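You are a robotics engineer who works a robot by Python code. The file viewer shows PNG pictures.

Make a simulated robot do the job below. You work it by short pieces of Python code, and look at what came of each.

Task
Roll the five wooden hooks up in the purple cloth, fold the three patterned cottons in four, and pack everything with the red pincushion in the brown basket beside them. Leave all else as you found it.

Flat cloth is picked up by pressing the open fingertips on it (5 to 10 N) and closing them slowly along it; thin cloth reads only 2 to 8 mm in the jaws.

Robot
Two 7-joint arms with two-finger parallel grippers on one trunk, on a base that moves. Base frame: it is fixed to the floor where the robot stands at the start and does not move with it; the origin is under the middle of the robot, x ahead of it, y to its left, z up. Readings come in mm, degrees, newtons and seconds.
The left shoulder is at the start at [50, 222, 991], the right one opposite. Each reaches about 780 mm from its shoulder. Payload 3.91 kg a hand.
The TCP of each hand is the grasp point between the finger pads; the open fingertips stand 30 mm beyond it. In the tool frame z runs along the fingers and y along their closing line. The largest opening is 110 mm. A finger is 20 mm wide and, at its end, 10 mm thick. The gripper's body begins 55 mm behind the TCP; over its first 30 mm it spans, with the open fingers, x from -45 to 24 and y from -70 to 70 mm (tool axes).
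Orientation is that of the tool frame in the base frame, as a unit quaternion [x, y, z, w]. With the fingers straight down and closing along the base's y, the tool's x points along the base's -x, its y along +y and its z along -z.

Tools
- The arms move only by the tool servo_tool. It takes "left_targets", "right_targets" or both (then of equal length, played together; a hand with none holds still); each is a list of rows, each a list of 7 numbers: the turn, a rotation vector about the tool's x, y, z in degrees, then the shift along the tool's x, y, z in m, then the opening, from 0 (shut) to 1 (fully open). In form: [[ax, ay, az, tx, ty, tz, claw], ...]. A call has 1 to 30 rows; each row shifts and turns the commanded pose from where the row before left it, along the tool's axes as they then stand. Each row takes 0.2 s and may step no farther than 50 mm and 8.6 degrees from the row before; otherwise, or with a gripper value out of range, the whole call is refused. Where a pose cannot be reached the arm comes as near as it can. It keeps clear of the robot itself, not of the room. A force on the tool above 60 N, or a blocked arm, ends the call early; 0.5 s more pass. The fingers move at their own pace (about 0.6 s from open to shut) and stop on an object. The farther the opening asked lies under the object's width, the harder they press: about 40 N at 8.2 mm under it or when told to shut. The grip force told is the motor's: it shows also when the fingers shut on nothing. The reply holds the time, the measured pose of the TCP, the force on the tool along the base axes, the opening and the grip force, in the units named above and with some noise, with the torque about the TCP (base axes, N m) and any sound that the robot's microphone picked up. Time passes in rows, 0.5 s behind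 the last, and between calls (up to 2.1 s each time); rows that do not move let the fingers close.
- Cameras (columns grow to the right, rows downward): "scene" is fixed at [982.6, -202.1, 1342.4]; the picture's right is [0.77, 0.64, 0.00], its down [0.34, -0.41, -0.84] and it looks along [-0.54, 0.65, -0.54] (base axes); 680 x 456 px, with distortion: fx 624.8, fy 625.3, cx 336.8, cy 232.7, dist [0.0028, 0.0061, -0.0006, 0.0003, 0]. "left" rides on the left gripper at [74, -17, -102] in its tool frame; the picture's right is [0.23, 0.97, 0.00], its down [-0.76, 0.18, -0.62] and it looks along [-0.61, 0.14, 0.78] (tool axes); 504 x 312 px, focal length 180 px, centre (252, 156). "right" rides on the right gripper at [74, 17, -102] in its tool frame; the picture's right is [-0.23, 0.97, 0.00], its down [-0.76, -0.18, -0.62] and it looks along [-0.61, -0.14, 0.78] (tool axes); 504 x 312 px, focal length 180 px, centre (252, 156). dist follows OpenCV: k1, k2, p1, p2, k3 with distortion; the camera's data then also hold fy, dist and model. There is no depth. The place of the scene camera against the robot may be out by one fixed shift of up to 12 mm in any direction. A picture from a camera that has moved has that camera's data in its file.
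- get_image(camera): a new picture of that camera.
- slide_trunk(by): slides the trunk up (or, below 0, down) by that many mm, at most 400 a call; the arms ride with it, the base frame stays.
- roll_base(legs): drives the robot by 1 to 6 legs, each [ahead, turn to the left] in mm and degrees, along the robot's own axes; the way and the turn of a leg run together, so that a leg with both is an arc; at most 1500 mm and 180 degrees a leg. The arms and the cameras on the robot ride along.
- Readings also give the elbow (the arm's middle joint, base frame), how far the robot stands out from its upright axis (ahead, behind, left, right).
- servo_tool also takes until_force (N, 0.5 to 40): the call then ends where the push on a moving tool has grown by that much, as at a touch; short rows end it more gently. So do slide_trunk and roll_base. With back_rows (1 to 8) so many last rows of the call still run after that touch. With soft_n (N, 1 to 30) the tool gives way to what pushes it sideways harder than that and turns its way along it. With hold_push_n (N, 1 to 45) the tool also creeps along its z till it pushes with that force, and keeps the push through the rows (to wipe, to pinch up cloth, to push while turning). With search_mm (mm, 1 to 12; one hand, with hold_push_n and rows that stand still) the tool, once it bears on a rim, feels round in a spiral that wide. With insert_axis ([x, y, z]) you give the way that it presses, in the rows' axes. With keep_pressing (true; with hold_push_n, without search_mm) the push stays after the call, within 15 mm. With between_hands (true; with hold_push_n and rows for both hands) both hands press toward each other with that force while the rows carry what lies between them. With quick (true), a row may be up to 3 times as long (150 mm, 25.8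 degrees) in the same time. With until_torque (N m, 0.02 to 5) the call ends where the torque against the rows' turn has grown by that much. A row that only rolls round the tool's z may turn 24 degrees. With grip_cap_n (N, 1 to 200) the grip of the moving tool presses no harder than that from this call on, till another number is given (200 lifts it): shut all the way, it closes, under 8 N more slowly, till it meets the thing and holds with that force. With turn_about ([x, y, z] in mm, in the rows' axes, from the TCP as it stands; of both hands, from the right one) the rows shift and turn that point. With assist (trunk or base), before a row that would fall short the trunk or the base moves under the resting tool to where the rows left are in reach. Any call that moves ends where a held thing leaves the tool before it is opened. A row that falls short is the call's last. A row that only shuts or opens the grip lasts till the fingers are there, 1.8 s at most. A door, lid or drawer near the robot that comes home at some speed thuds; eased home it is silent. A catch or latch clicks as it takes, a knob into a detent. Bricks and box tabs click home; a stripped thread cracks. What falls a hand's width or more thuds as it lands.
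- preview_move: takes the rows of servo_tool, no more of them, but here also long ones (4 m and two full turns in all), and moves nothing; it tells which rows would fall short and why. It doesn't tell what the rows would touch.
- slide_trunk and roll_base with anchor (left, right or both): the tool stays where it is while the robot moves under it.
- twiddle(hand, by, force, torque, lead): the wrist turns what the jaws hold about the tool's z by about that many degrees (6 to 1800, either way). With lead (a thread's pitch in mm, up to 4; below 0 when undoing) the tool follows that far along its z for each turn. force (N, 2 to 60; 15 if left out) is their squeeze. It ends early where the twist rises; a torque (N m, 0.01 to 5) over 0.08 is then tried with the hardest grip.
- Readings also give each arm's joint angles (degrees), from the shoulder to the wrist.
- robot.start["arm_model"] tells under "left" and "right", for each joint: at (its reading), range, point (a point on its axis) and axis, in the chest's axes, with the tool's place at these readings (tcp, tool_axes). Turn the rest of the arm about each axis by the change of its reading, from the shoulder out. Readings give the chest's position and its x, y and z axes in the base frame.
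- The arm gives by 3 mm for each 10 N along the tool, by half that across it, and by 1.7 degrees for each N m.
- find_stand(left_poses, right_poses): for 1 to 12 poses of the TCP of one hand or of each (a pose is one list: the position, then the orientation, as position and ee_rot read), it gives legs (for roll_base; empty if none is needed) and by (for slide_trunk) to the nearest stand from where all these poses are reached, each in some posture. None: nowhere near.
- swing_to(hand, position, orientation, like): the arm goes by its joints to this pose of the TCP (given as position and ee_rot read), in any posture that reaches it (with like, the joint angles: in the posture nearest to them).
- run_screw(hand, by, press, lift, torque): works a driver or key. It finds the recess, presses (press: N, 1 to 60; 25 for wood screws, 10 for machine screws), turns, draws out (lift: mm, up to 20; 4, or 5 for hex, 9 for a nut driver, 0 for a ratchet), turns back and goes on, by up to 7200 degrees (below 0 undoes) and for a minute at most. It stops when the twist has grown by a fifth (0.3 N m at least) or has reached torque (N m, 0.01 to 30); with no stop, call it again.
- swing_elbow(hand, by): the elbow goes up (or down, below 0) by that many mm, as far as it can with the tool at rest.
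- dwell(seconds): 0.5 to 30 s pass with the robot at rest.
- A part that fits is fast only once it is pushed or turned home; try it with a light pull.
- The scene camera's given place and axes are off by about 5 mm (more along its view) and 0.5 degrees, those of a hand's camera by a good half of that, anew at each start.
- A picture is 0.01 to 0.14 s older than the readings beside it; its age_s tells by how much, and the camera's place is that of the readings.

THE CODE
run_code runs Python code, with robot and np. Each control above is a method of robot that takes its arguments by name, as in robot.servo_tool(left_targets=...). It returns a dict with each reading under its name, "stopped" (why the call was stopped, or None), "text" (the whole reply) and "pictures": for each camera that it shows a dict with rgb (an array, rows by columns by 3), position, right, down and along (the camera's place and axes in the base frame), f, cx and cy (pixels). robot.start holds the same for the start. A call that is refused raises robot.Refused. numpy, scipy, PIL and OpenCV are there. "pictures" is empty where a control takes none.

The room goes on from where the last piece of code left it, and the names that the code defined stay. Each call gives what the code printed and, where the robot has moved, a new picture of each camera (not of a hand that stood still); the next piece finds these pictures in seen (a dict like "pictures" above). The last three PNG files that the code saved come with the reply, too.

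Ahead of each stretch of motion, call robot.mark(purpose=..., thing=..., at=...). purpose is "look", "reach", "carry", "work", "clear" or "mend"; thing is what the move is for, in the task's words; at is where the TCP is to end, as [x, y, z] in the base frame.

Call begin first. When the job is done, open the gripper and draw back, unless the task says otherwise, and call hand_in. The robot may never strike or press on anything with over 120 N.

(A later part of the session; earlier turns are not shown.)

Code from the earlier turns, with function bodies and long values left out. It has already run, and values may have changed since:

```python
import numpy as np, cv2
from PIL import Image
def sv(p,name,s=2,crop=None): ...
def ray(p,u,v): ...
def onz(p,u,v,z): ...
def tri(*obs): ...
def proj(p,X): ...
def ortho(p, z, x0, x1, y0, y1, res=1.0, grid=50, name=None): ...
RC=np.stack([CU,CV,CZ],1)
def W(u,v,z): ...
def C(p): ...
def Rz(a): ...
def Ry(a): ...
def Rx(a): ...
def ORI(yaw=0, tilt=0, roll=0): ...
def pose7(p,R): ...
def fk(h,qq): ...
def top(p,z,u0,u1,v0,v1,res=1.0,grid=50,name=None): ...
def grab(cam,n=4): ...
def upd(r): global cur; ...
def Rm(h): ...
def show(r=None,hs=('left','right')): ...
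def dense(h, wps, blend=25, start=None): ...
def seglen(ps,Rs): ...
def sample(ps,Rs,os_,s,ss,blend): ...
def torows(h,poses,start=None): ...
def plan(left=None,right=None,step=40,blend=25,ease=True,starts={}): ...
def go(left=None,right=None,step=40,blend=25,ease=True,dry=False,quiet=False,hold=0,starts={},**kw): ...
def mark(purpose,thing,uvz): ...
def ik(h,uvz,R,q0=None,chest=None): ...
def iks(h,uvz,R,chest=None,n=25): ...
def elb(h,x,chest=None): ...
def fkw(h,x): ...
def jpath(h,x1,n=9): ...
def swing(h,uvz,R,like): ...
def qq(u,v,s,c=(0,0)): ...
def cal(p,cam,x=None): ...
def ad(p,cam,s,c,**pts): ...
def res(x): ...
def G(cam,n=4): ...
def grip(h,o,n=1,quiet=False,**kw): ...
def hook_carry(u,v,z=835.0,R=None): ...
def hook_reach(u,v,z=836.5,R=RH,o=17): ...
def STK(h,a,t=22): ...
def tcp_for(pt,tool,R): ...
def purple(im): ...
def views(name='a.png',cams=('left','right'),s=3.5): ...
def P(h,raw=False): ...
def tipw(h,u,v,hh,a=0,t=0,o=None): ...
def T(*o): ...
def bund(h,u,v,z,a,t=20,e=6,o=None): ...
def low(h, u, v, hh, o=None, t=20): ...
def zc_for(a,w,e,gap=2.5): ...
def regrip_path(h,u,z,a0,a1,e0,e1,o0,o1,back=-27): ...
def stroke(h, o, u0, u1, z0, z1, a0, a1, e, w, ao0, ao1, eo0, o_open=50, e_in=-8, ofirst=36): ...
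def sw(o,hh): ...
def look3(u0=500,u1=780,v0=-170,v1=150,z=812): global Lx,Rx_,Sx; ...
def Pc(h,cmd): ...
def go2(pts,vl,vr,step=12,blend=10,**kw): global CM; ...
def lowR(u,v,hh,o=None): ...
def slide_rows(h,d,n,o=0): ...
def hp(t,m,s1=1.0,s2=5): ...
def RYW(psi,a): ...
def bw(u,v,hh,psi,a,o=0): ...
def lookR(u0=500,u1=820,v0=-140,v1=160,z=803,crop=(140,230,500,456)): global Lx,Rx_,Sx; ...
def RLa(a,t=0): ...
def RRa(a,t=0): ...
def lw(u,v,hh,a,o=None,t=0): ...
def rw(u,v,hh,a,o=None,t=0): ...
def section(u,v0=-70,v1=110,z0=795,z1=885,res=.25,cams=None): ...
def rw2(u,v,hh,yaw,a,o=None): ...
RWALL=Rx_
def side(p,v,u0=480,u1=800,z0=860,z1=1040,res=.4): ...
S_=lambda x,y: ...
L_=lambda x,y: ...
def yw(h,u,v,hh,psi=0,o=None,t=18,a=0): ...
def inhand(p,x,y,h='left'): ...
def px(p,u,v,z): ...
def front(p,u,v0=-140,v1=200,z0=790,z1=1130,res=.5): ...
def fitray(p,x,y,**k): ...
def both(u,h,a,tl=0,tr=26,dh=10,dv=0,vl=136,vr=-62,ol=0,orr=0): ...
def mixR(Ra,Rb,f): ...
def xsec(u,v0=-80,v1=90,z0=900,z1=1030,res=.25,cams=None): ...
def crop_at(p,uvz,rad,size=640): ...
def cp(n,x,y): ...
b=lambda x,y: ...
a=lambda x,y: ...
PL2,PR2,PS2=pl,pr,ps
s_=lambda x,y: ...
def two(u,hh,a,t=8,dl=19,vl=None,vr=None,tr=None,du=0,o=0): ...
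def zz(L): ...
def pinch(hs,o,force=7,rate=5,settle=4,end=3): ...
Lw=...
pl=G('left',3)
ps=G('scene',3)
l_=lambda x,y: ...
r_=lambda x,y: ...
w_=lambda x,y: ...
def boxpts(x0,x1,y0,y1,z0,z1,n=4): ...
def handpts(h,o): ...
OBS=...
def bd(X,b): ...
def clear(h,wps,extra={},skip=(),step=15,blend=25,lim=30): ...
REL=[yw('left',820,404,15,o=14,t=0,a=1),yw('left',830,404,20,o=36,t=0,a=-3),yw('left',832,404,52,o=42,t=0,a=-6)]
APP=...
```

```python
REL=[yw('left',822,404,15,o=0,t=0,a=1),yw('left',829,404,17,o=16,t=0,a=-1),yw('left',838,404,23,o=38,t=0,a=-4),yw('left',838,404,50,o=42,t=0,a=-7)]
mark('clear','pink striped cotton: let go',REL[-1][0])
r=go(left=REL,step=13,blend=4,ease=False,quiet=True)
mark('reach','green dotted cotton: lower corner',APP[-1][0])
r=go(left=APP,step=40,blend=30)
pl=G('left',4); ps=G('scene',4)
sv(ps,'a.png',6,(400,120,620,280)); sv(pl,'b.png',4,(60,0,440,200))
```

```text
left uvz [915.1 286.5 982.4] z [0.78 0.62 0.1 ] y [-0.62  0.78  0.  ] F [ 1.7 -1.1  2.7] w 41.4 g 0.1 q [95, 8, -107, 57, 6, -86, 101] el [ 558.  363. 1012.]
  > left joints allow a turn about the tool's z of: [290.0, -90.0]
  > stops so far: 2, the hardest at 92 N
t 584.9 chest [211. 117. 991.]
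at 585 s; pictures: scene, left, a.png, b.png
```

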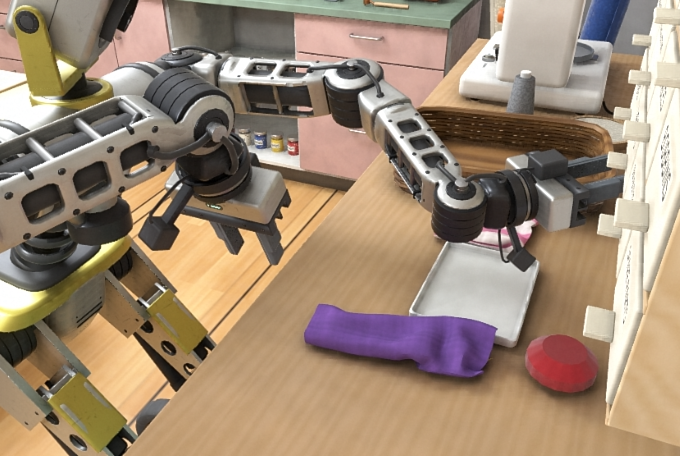

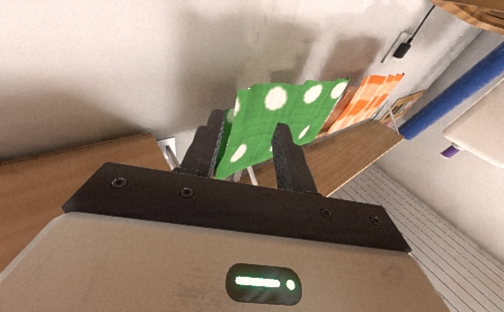

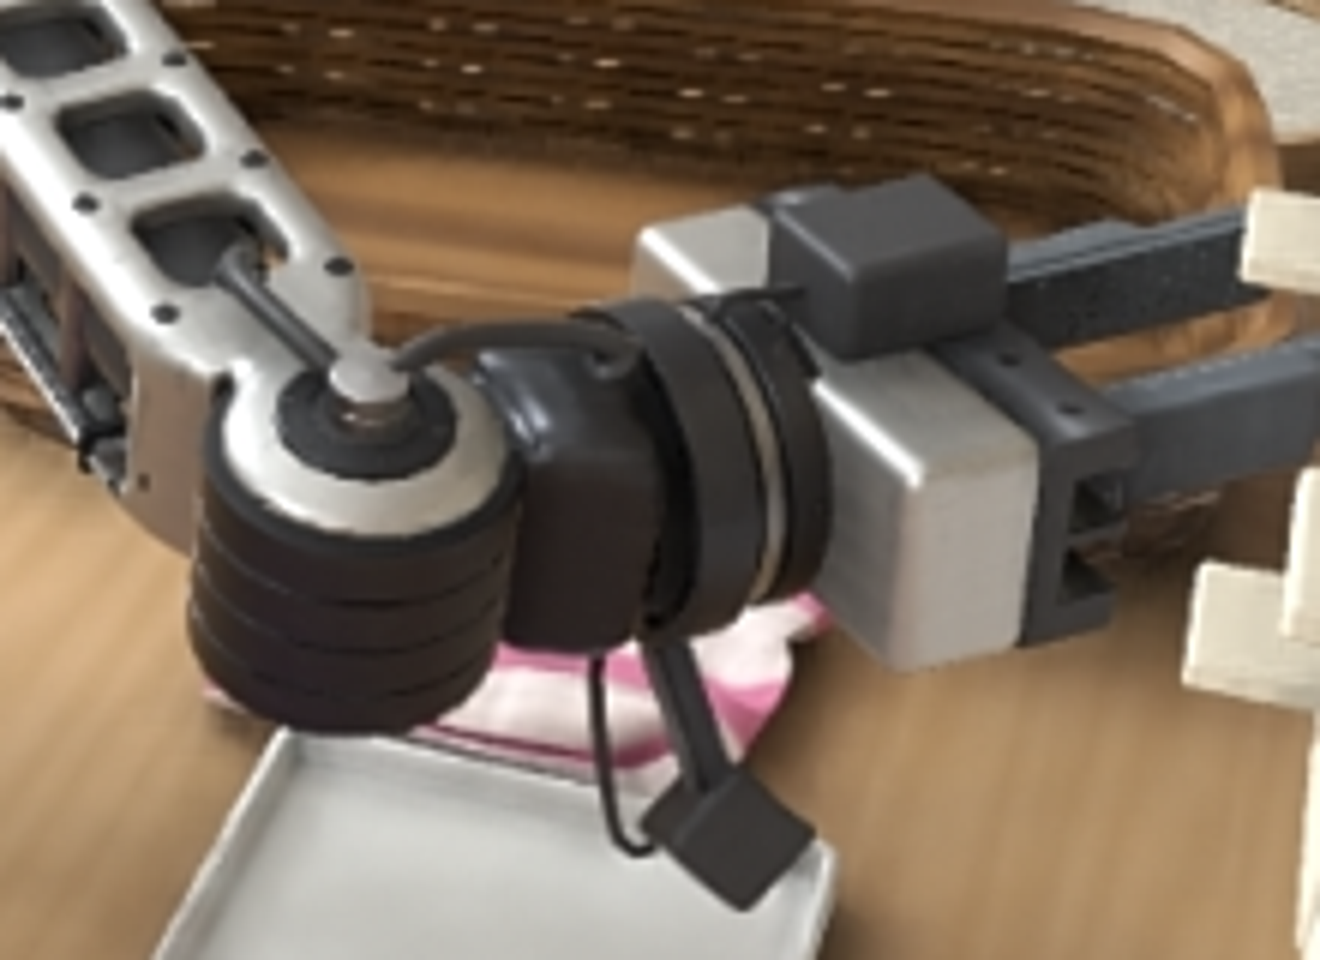

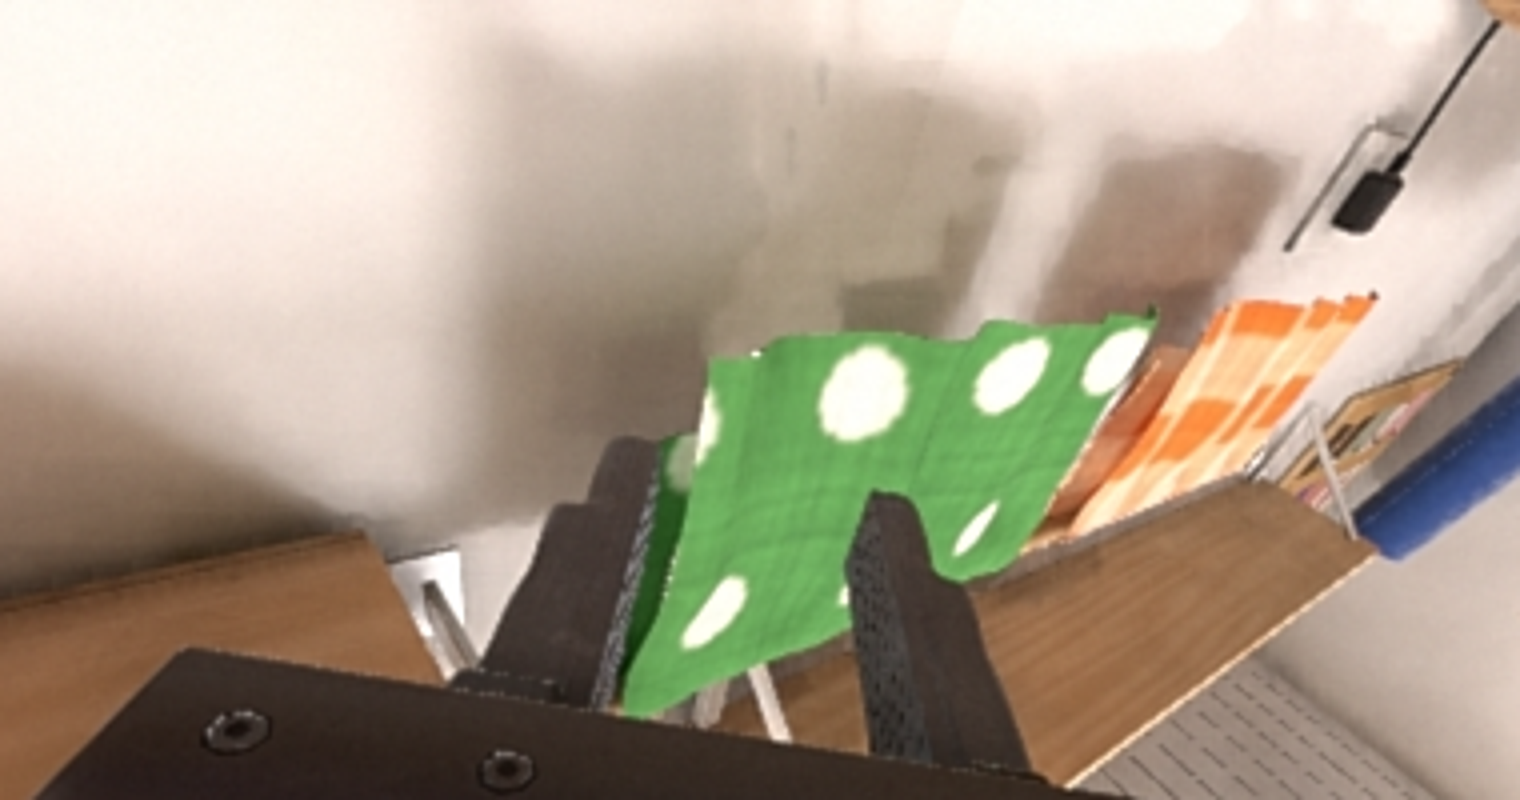

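```python
PL3=pl
a=lambda x,y:(pl,)+qq(x,y,4,(60,0))
print('corner',T(a(711,357),l_(1411,383),r_(528,434)))
print('dot',T(a(863,393),l_(1507,310),r_(564,516)))
for x,y,z in [(757,352,983),(790,337,982),(860,332,977),(940,340,974),(990,322,977)]: print('edge',fitray(*a(x,y),z=z))
print('side edge',[fitray(*a(x,y),v=v) for x,y,v in [(703,420,324),(690,490,322)]])
print('green left corner',T(a(1155,306),r_(692,630)))
print('orange corner',T(a(1222,305),r_(727,677)), 'far',fitray(*a(1375,292),z=980))
print('orange back corner',fitray(*a(1155,348),u=996), 'green back corner',fitray(*a(660,437),u=996))
```

```text
corner (array([985.8, 324.1, 978.3]), [1.1, 0.6, 1.4])
dot (array([986.3, 384.8, 996.9]), [1.3, 1.6, 2.2])
edge [994.9 345.  983. ]
edge [999.4 360.  982. ]
edge [989.4 377.1 977. ]
edge [975.3 395.7 974. ]
edge [987.9 436.5 977. ]
side edge [array([986.2, 324. , 995.6]), array([ 983.8,  322. , 1015.9])]
green left corner (array([991.1, 557.6, 979. ]), [0.0, 0.0])
orange corner (array([993.2, 635.3, 983. ]), [0.4, 0.4]) far [983.4 833.7 980. ]
orange back corner [ 996.   595.7 1003.5] green back corner [ 996.   318.1 1005.7]
at 585 s; pictures: none, as the robot has not moved
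```

```python
gG=yw('left',997.5,339.5,187,psi=127,t=95,o=30)
mid=yw('left',968,317,185,psi=127,t=95,o=34)
go(left=[mid,gG],step=20,dry=True)
mark('reach','green dotted cotton: lower corner',gG[0])
r=go(left=[mid,gG],step=20,blend=10)
pl=G('left',3); sv(pl,'b.png',6,(150,40,370,190))
a=lambda x,y:(pl,)+qq(x,y,6,(150,40))
print(px(pl,985.8,324.1,978.3))
```

```text
5 rows: every row is in reach
left uvz [974.1 321.6 985.3] z [0.8  0.6  0.09] y [-0.6  0.8 -0. ] F [ 1.3 -0.4  1.5] w 29.4 g 0.0 q [92, 1, -105, 29, 6, -65, 99] el [559. 323. 994.]
  > left joints allow a turn about the tool's z of: [280.0, -80.0]
  > stops so far: 2, the hardest at 92 N
t 586.5 chest [211. 117. 991.]
[244.11236935 129.37836721]
at 587 s; pictures: scene, left, b.png
```

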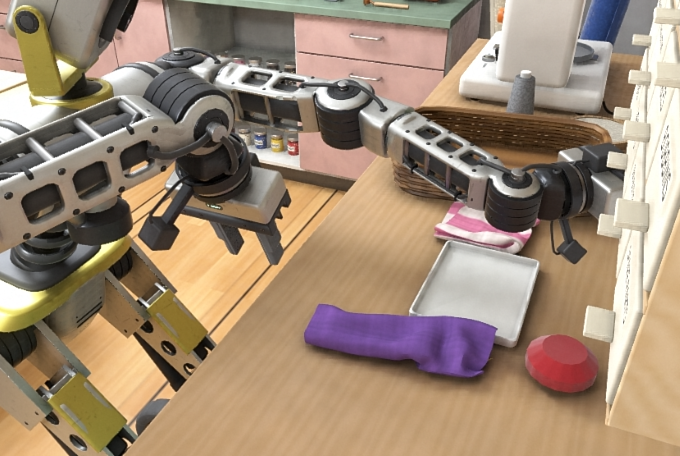

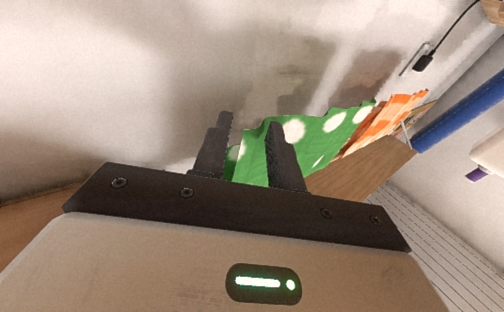

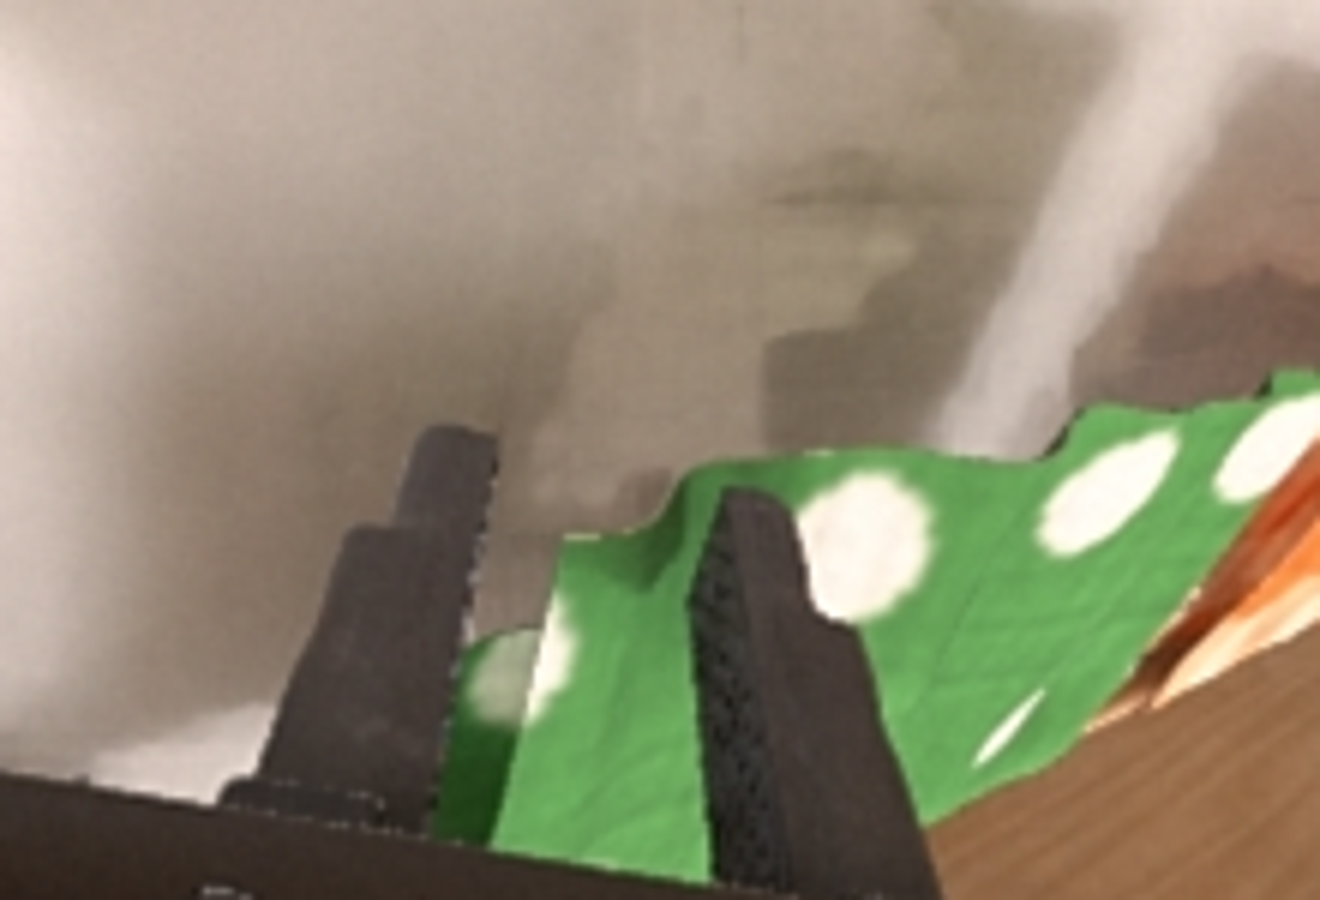

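```python
r=grip('left',0,2)
pl=G('left',2); sv(pl,'b.png',6,(150,40,370,190))
HOLD=yw('left',672,372,388,t=-28,a=-68,o=0)
def at(h,u,v,hh,R,o=None): return (tcp_for((u,v,801+hh),(0,0,30),R),R,o)
R0=gG[1]
PULL=[at('left',950,345,240,mixR(R0,HOLD[1],.08),0),at('left',865,375,335,mixR(R0,HOLD[1],.35),0),at('left',775,385,392,mixR(R0,HOLD[1],.7),0),HOLD]
clear('left',PULL,lim=45)
print((RC.T@HOLD[1]).round(2)); q,e=ik('left',HOLD[0],HOLD[1]);print(q,e,fkw('left',q)[2][[3,5]].round(0))
r=go(left=PULL,step=28,blend=40,dry=True)
```

```text
left uvz [974.2 321.4 985.2] z [0.8  0.6  0.09] y [-0.6  0.8 -0. ] F [ 1.3 -0.4  1.5] w 1.7 g 40.0 q [92, 1, -105, 29, 6, -65, 99] el [559. 323. 994.]
  > left joints allow a turn about the tool's z of: [280.0, -80.0]
  > stops so far: 2, the hardest at 92 N
t 587.3 chest [211. 117. 991.]
{('body', 'cabinet'): (0, 6, 41), ('motor', 'cabinet'): (13, 4, 41), ('fing', 'wall'): (33, 0, 41)}
[[-0.44  0.37  0.82]
 [ 0.88  0.    0.47]
 [ 0.18  0.93 -0.33]]
[ 142.   43.  -93.  112.   64. -108.  -21.] 0.0 [[ 405.  527. 1173.]
 [ 491.  265. 1260.]]
23 rows: every row is in reach
at 588 s; pictures: scene, left, b.png
```

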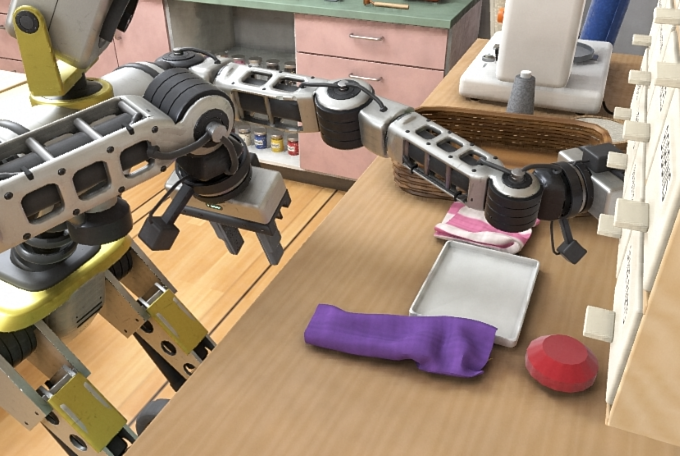

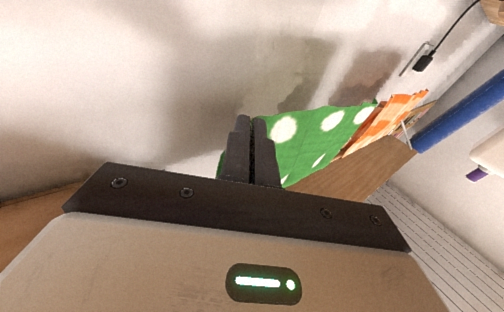

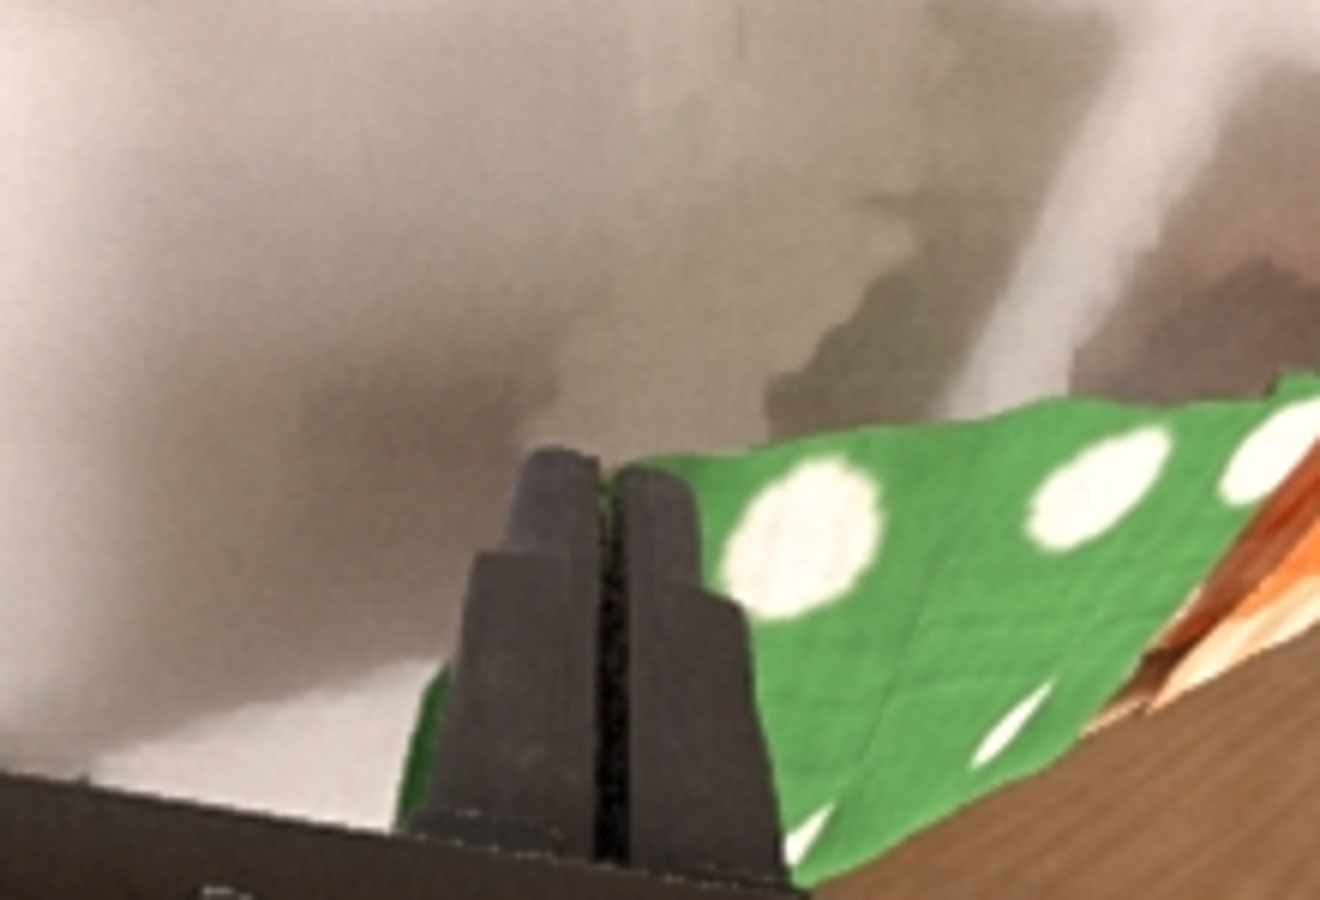

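```python
PULL=[at('left',945,362,205,mixR(R0,HOLD[1],.05),0),at('left',880,400,300,mixR(R0,HOLD[1],.3),0),at('left',780,395,390,mixR(R0,HOLD[1],.7),0),HOLD]
clear('left',PULL,lim=50)
Rpre=yw('right',665,140,170,t=72,o=36)
go(left=PULL,right=[Rpre],step=25,blend=40,dry=True)
```

```text
{('body', 'cabinet'): (20, 8, 42), ('motor', 'cabinet'): (38, 5, 42), ('fing', 'wall'): (35, 0, 42)}
26 rows: every row is in reach
at 588 s; pictures: scene
```

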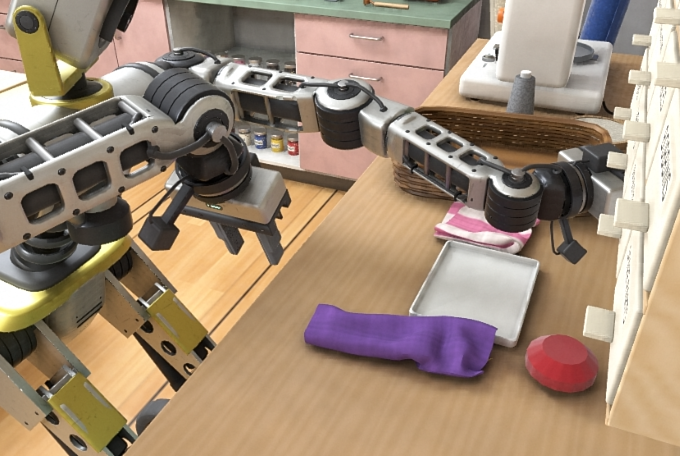

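```python
mark('carry','green dotted cotton: off the rail',HOLD[0])
r=go(left=PULL,right=[Rpre],step=25,blend=40)
```

```text
left uvz [ 647.4  359.4 1198.5] z [ 0.82  0.47 -0.33] y [0.37 0.   0.93] F [ 1.3 -1.3  0.6] w 1.7 g 40.1 q [154, 42, -108, 112, 71, -99, -17] el [ 369.  524. 1198.]
right uvz [665.8 111.6 980.2] z [-0.    0.95 -0.3 ] y [-1. -0.  0.] F [-1.8 -1.   0.7] w 35.0 g 0.1 q [88, 43, -79, 99, 141, -44, -53] el [ 491. -294.  986.]
  > left joints allow a turn about the tool's z of: [150.0, -190.0]
  > right joints allow a turn about the tool's z of: [240.0, -130.0]
  > stops so far: 2, the hardest at 92 N
t 593.8 chest [211. 117. 990.]
at 594 s; pictures: scene, right, left
```

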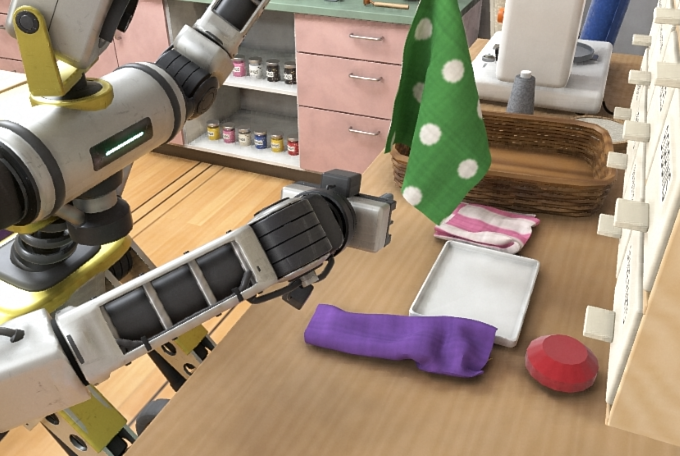

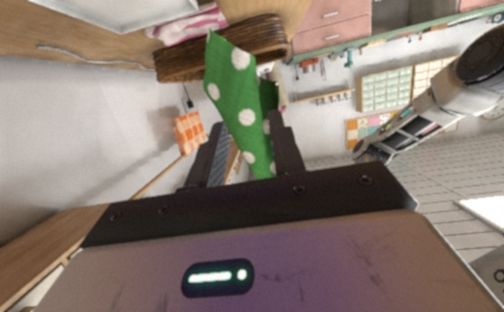

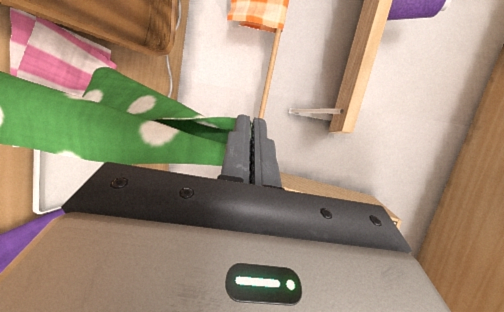

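```python
pr=G('right',3); pl=G('left',3); ps=G('scene',3)
sv(ps,'a.png',4,(300,0,600,300)); sv(pr,'b.png',3.5,(0,0,504,240)); sv(pl,'c.png',3,(0,0,504,240))
```

```text
at 596 s; pictures: a.png, b.png, c.png
```

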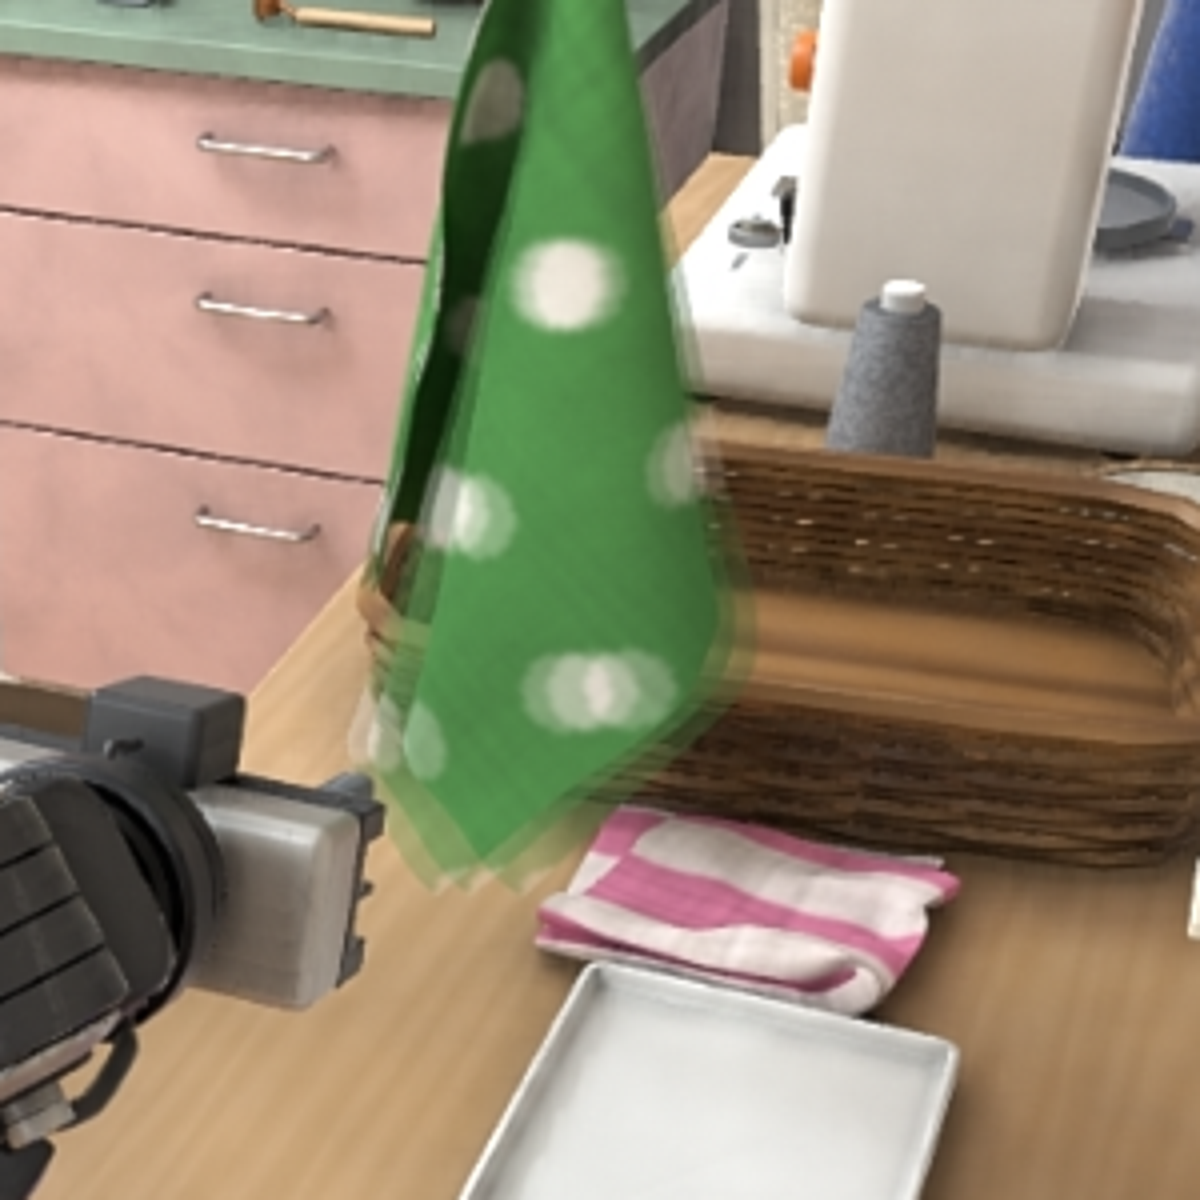

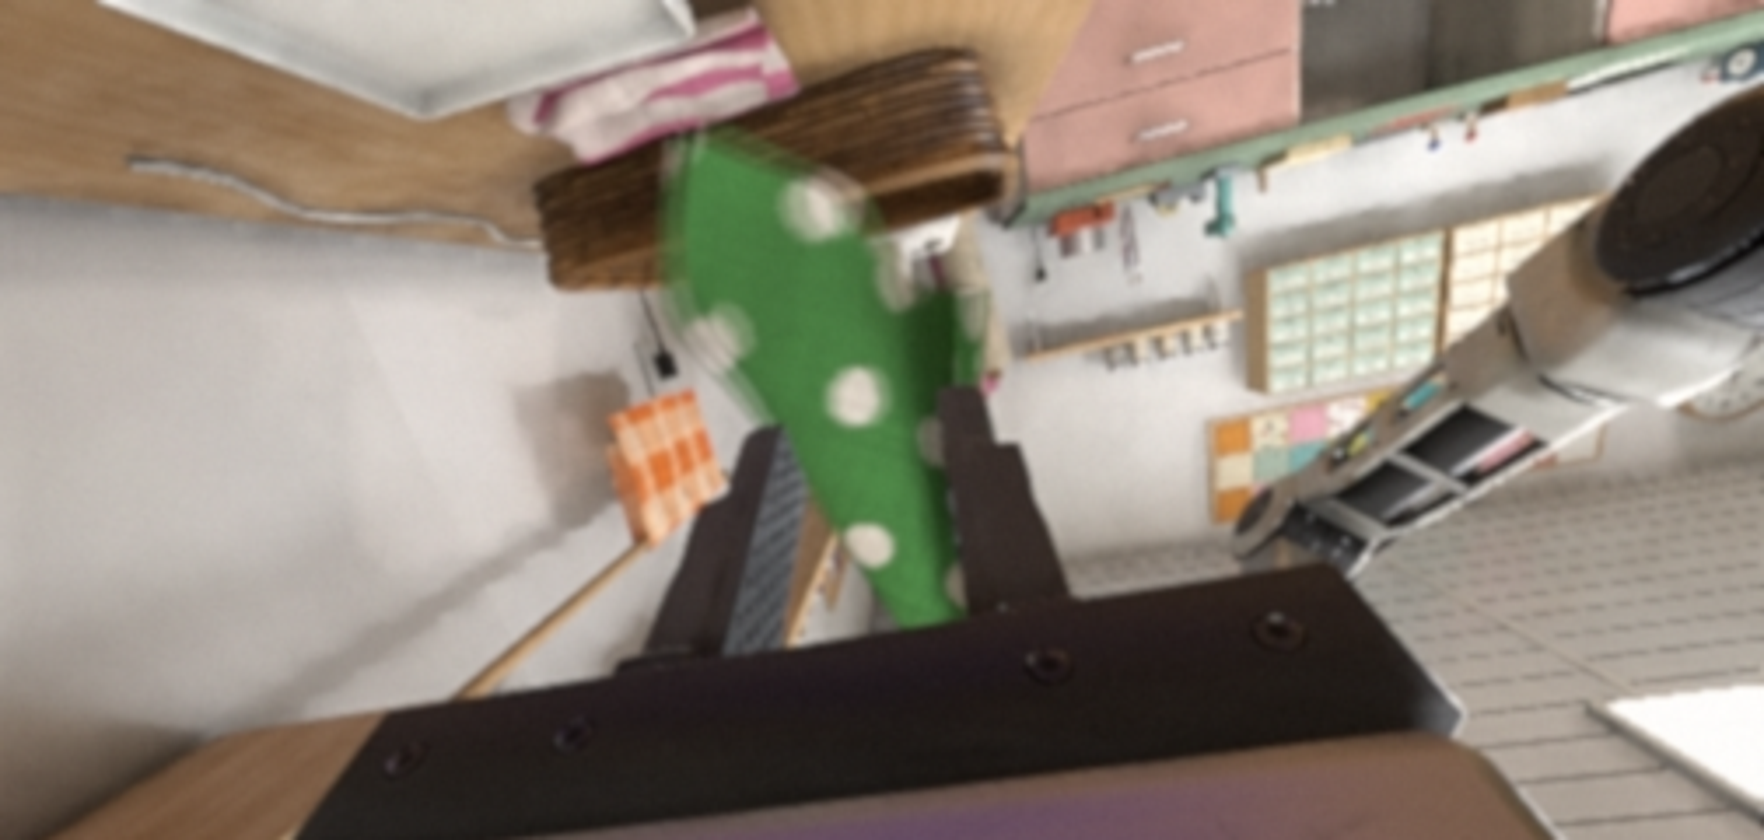

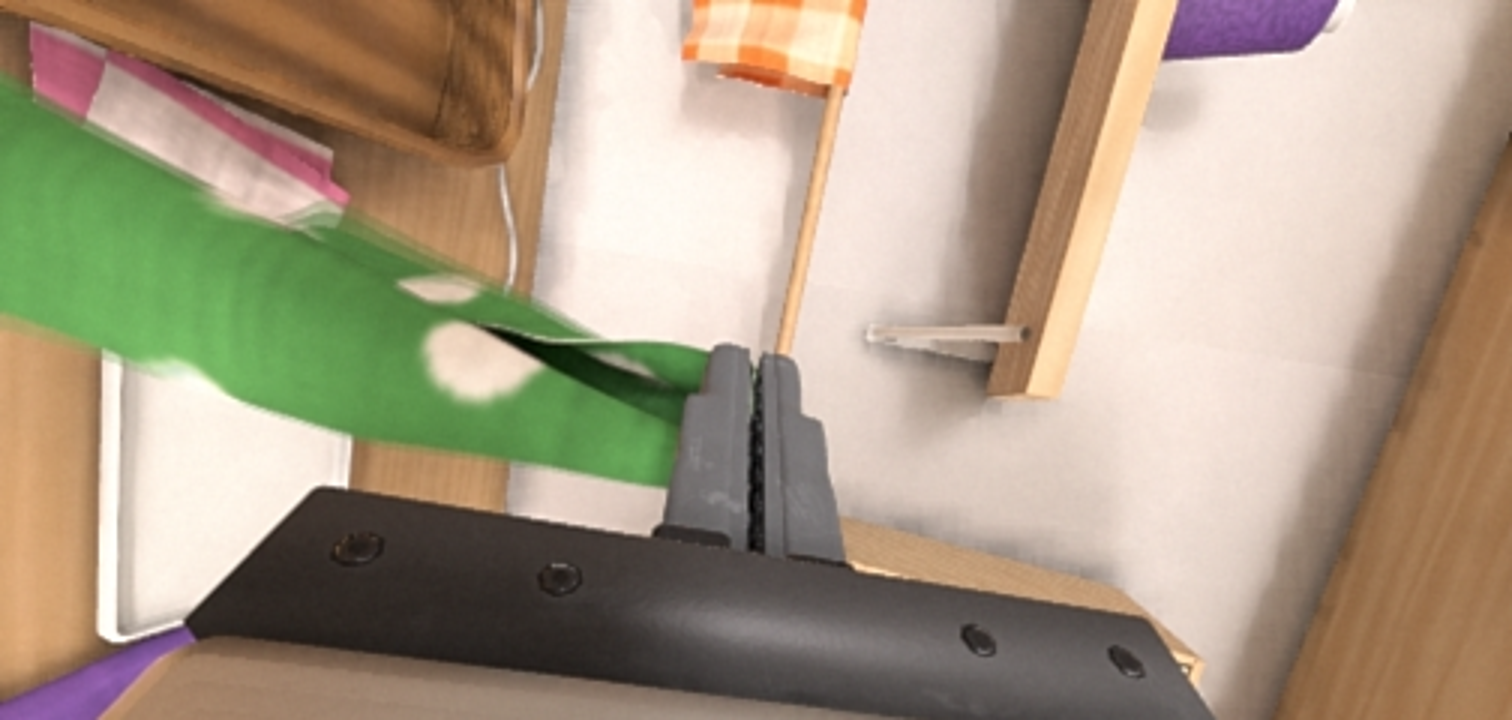

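```python
r=upd(robot.dwell(seconds=4))
pr=G('right',2); pl=G('left',2); ps=G('scene',2)
sv(ps,'a.png',5,(340,0,540,240)); sv(pr,'b.png',6,(170,10,330,200)); sv(pl,'c.png',4,(0,20,300,200))
```

```text
at 602 s; pictures: scene, a.png, b.png, c.png
```

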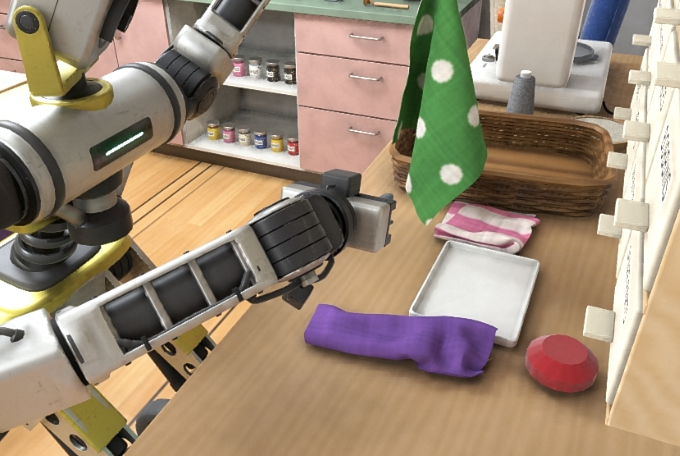

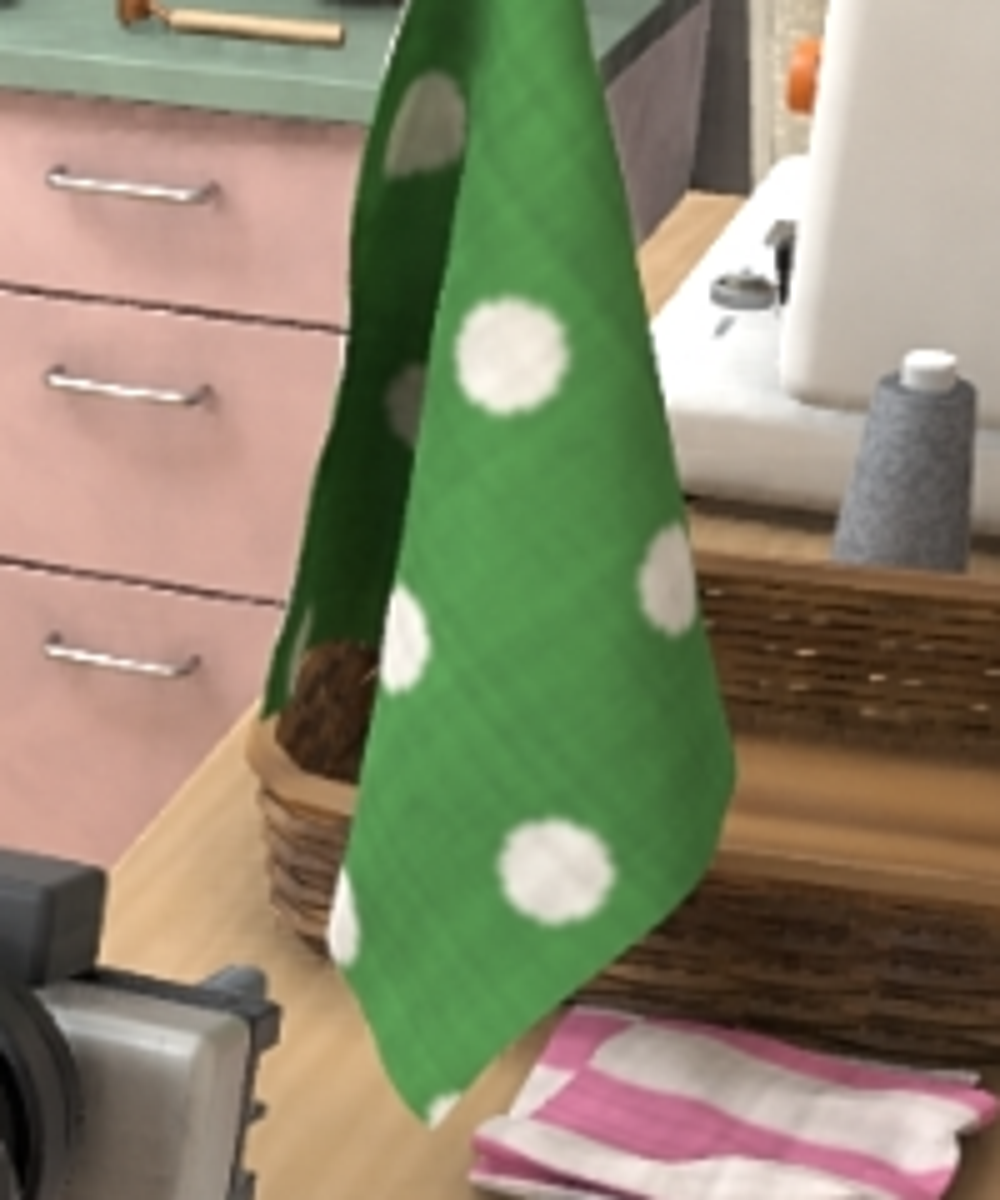

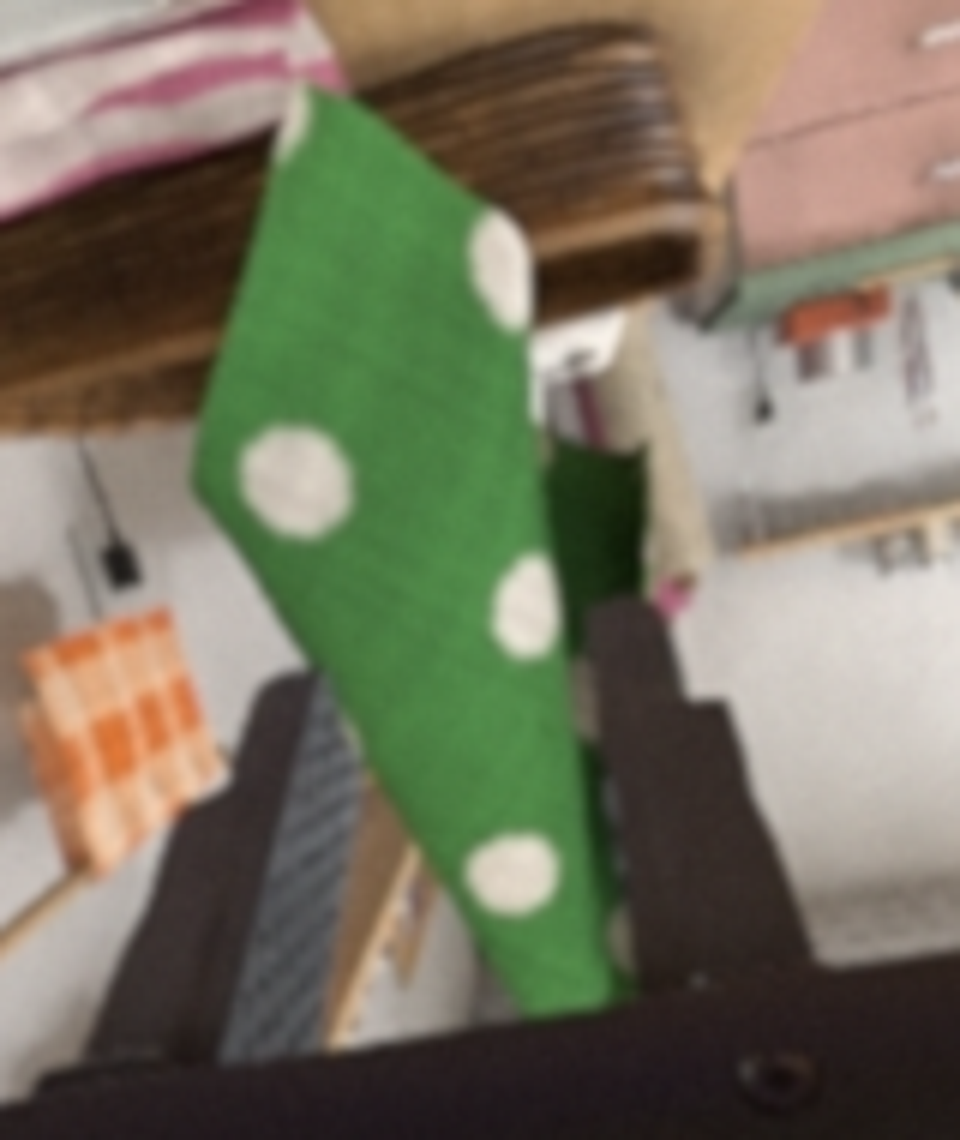

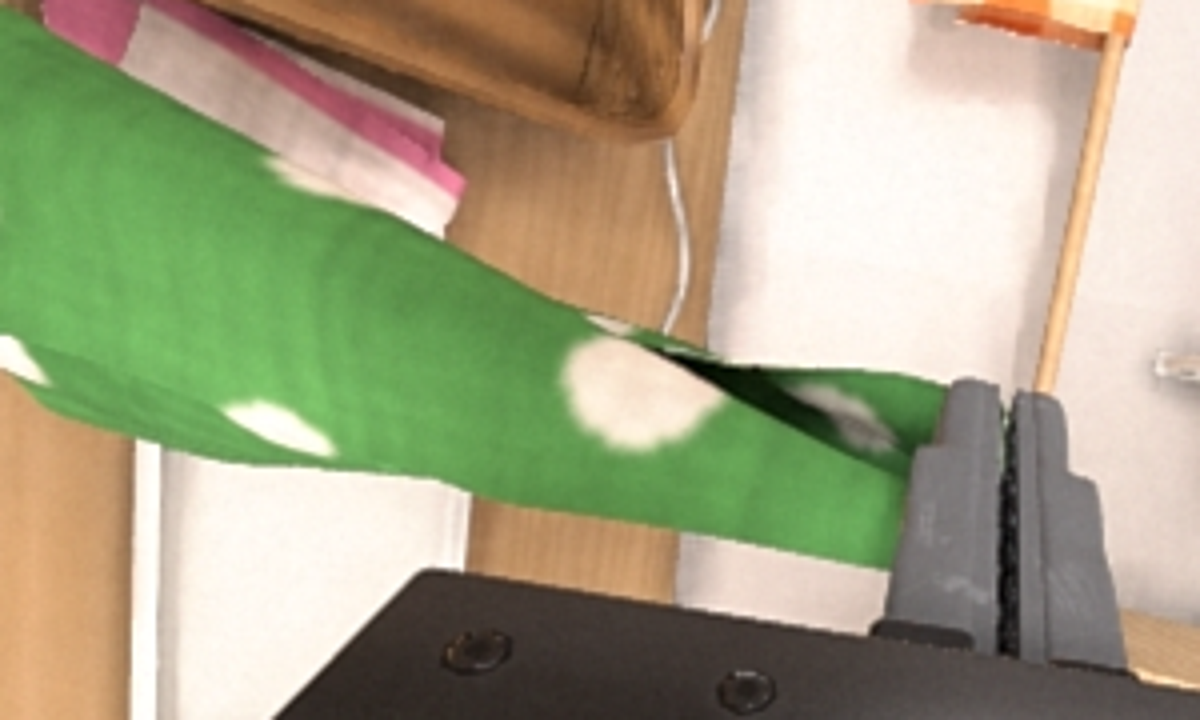

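```python
s_=lambda x,y:(ps,)+qq(x,y,5,(340,0)); r_=lambda x,y:(pr,)+qq(x,y,6,(170,10)); l_=lambda x,y:(pl,)+qq(x,y,4,(0,20))
print('B',T(s_(262,720),r_(646,445)))
print('diag',T(s_(432,1130),r_(302,82)))
print('dots',T(s_(556,872),r_(297,482)),T(s_(512,355),r_(513,874)),T(s_(400,638),r_(528,607)),T(s_(342,918),r_(500,268)))
print('flute bottom',T(s_(330,643),r_(595,450)))
print('tipL',C(P('left')+Rm('left')[:,2]*30))
for v in (300,320,340,360): print(v,[fitray(*s_(x,y),v=v) for x,y in [(262,720),(300,560),(350,330)]],fitray(*r_(640,560),v=v))
sv(pl,'a.png',3,(0,0,504,312))
for X in [T(s_(262,720),r_(646,445))[0]]: print(px(pl,*X))
```

```text
B (array([622.9, 345.8, 947.2]), [0.5, 0.5])
diag (array([694.6, 304.3, 846.6]), [1.5, 1.5])
dots (array([722.2, 309.3, 934.6]), [0.8, 0.8]) (array([ 690.5,  333.4, 1070.2]), [0.4, 0.4]) (array([666.7, 333.6, 985.1]), [0.6, 0.6]) (array([655.5, 332.9, 893.6]), [0.6, 0.6])
flute bottom (array([631.9, 398.4, 948.8]), [6.5, 6.5])
tipL [ 672.13259293  373.51697663 1188.54872744]
300 [array([637.3, 300. , 968.9]), array([ 645.7,  300. , 1017.6]), array([ 655.7,  300. , 1082.1])] [632.7 300.  974.7]
320 [array([630.8, 320. , 959.5]), array([ 639.5,  320. , 1009.5]), array([ 649.7,  320. , 1075.6])] [631.8 320.  976.8]
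340 [array([624.4, 340. , 950.1]), array([ 633.3,  340. , 1001.3]), array([ 643.8,  340. , 1069.1])] [631.  340.  978.9]
360 [array([618. , 360. , 940.7]), array([627.1, 360. , 993.1]), array([ 637.8,  360. , 1062.6])] [630.1 360.  981. ]
[-21.29346534 101.23214649]
at 602 s; pictures: a.png
```

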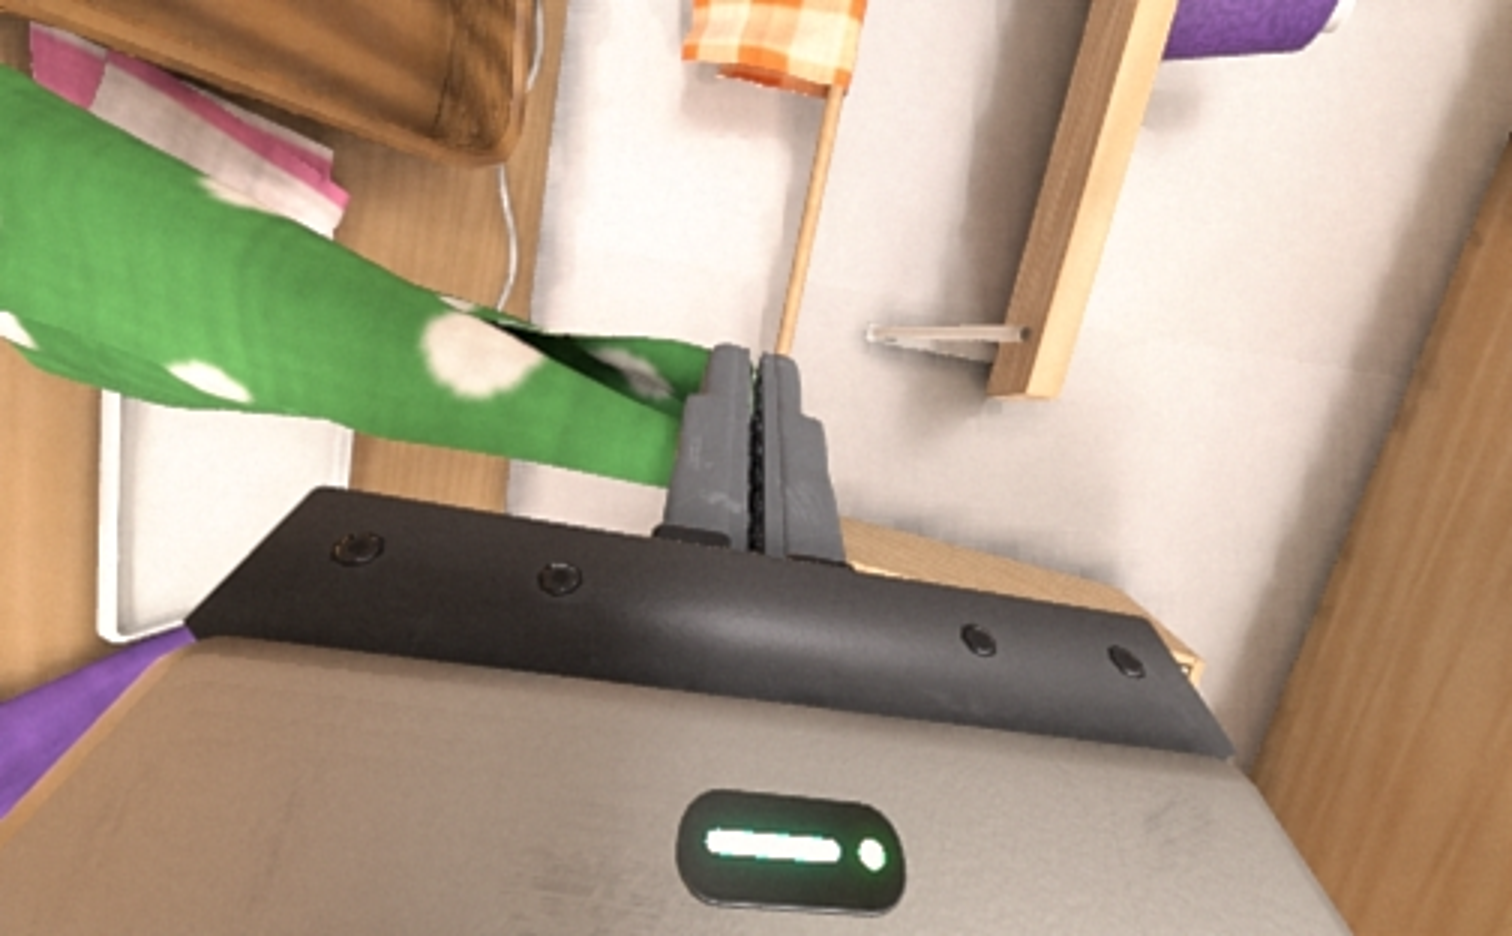

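```python
gR=yw('right',624,365,155,psi=-3,t=86,o=26)
pre=yw('right',622,322,157,psi=-3,t=86,o=26)
Wp=[yw('right',625,230,162,psi=-2,t=82,o=30),pre]
go(right=Wp+[gR],step=35,dry=True)
mark('reach','green dotted cotton: second corner',gR[0])
r=go(right=Wp,step=35,blend=30)
pr=G('right',2); ps=G('scene',2)
sv(ps,'a.png',6,(340,60,500,240)); sv(pr,'b.png',6,(160,10,360,190))
print(px(pr,622.9,345.8,947.2))
```

```text
8 rows: every row is in reach
right uvz [620.8 292.3 959.6] z [ 0.06  1.   -0.07] y [-1.    0.06 -0.  ] F [-1.5 -1.2  1.6] w 24.9 g 0.1 q [86, 18, -89, 100, 134, -7, -47] el [ 549. -179.  973.]
  > right joints allow a turn about the tool's z of: [240.0, -150.0]
  > stops so far: 2, the hardest at 92 N
t 603.6 chest [211. 117. 990.]
[247.01332567 104.05226151]
at 604 s; pictures: scene, right, a.png, b.png
```

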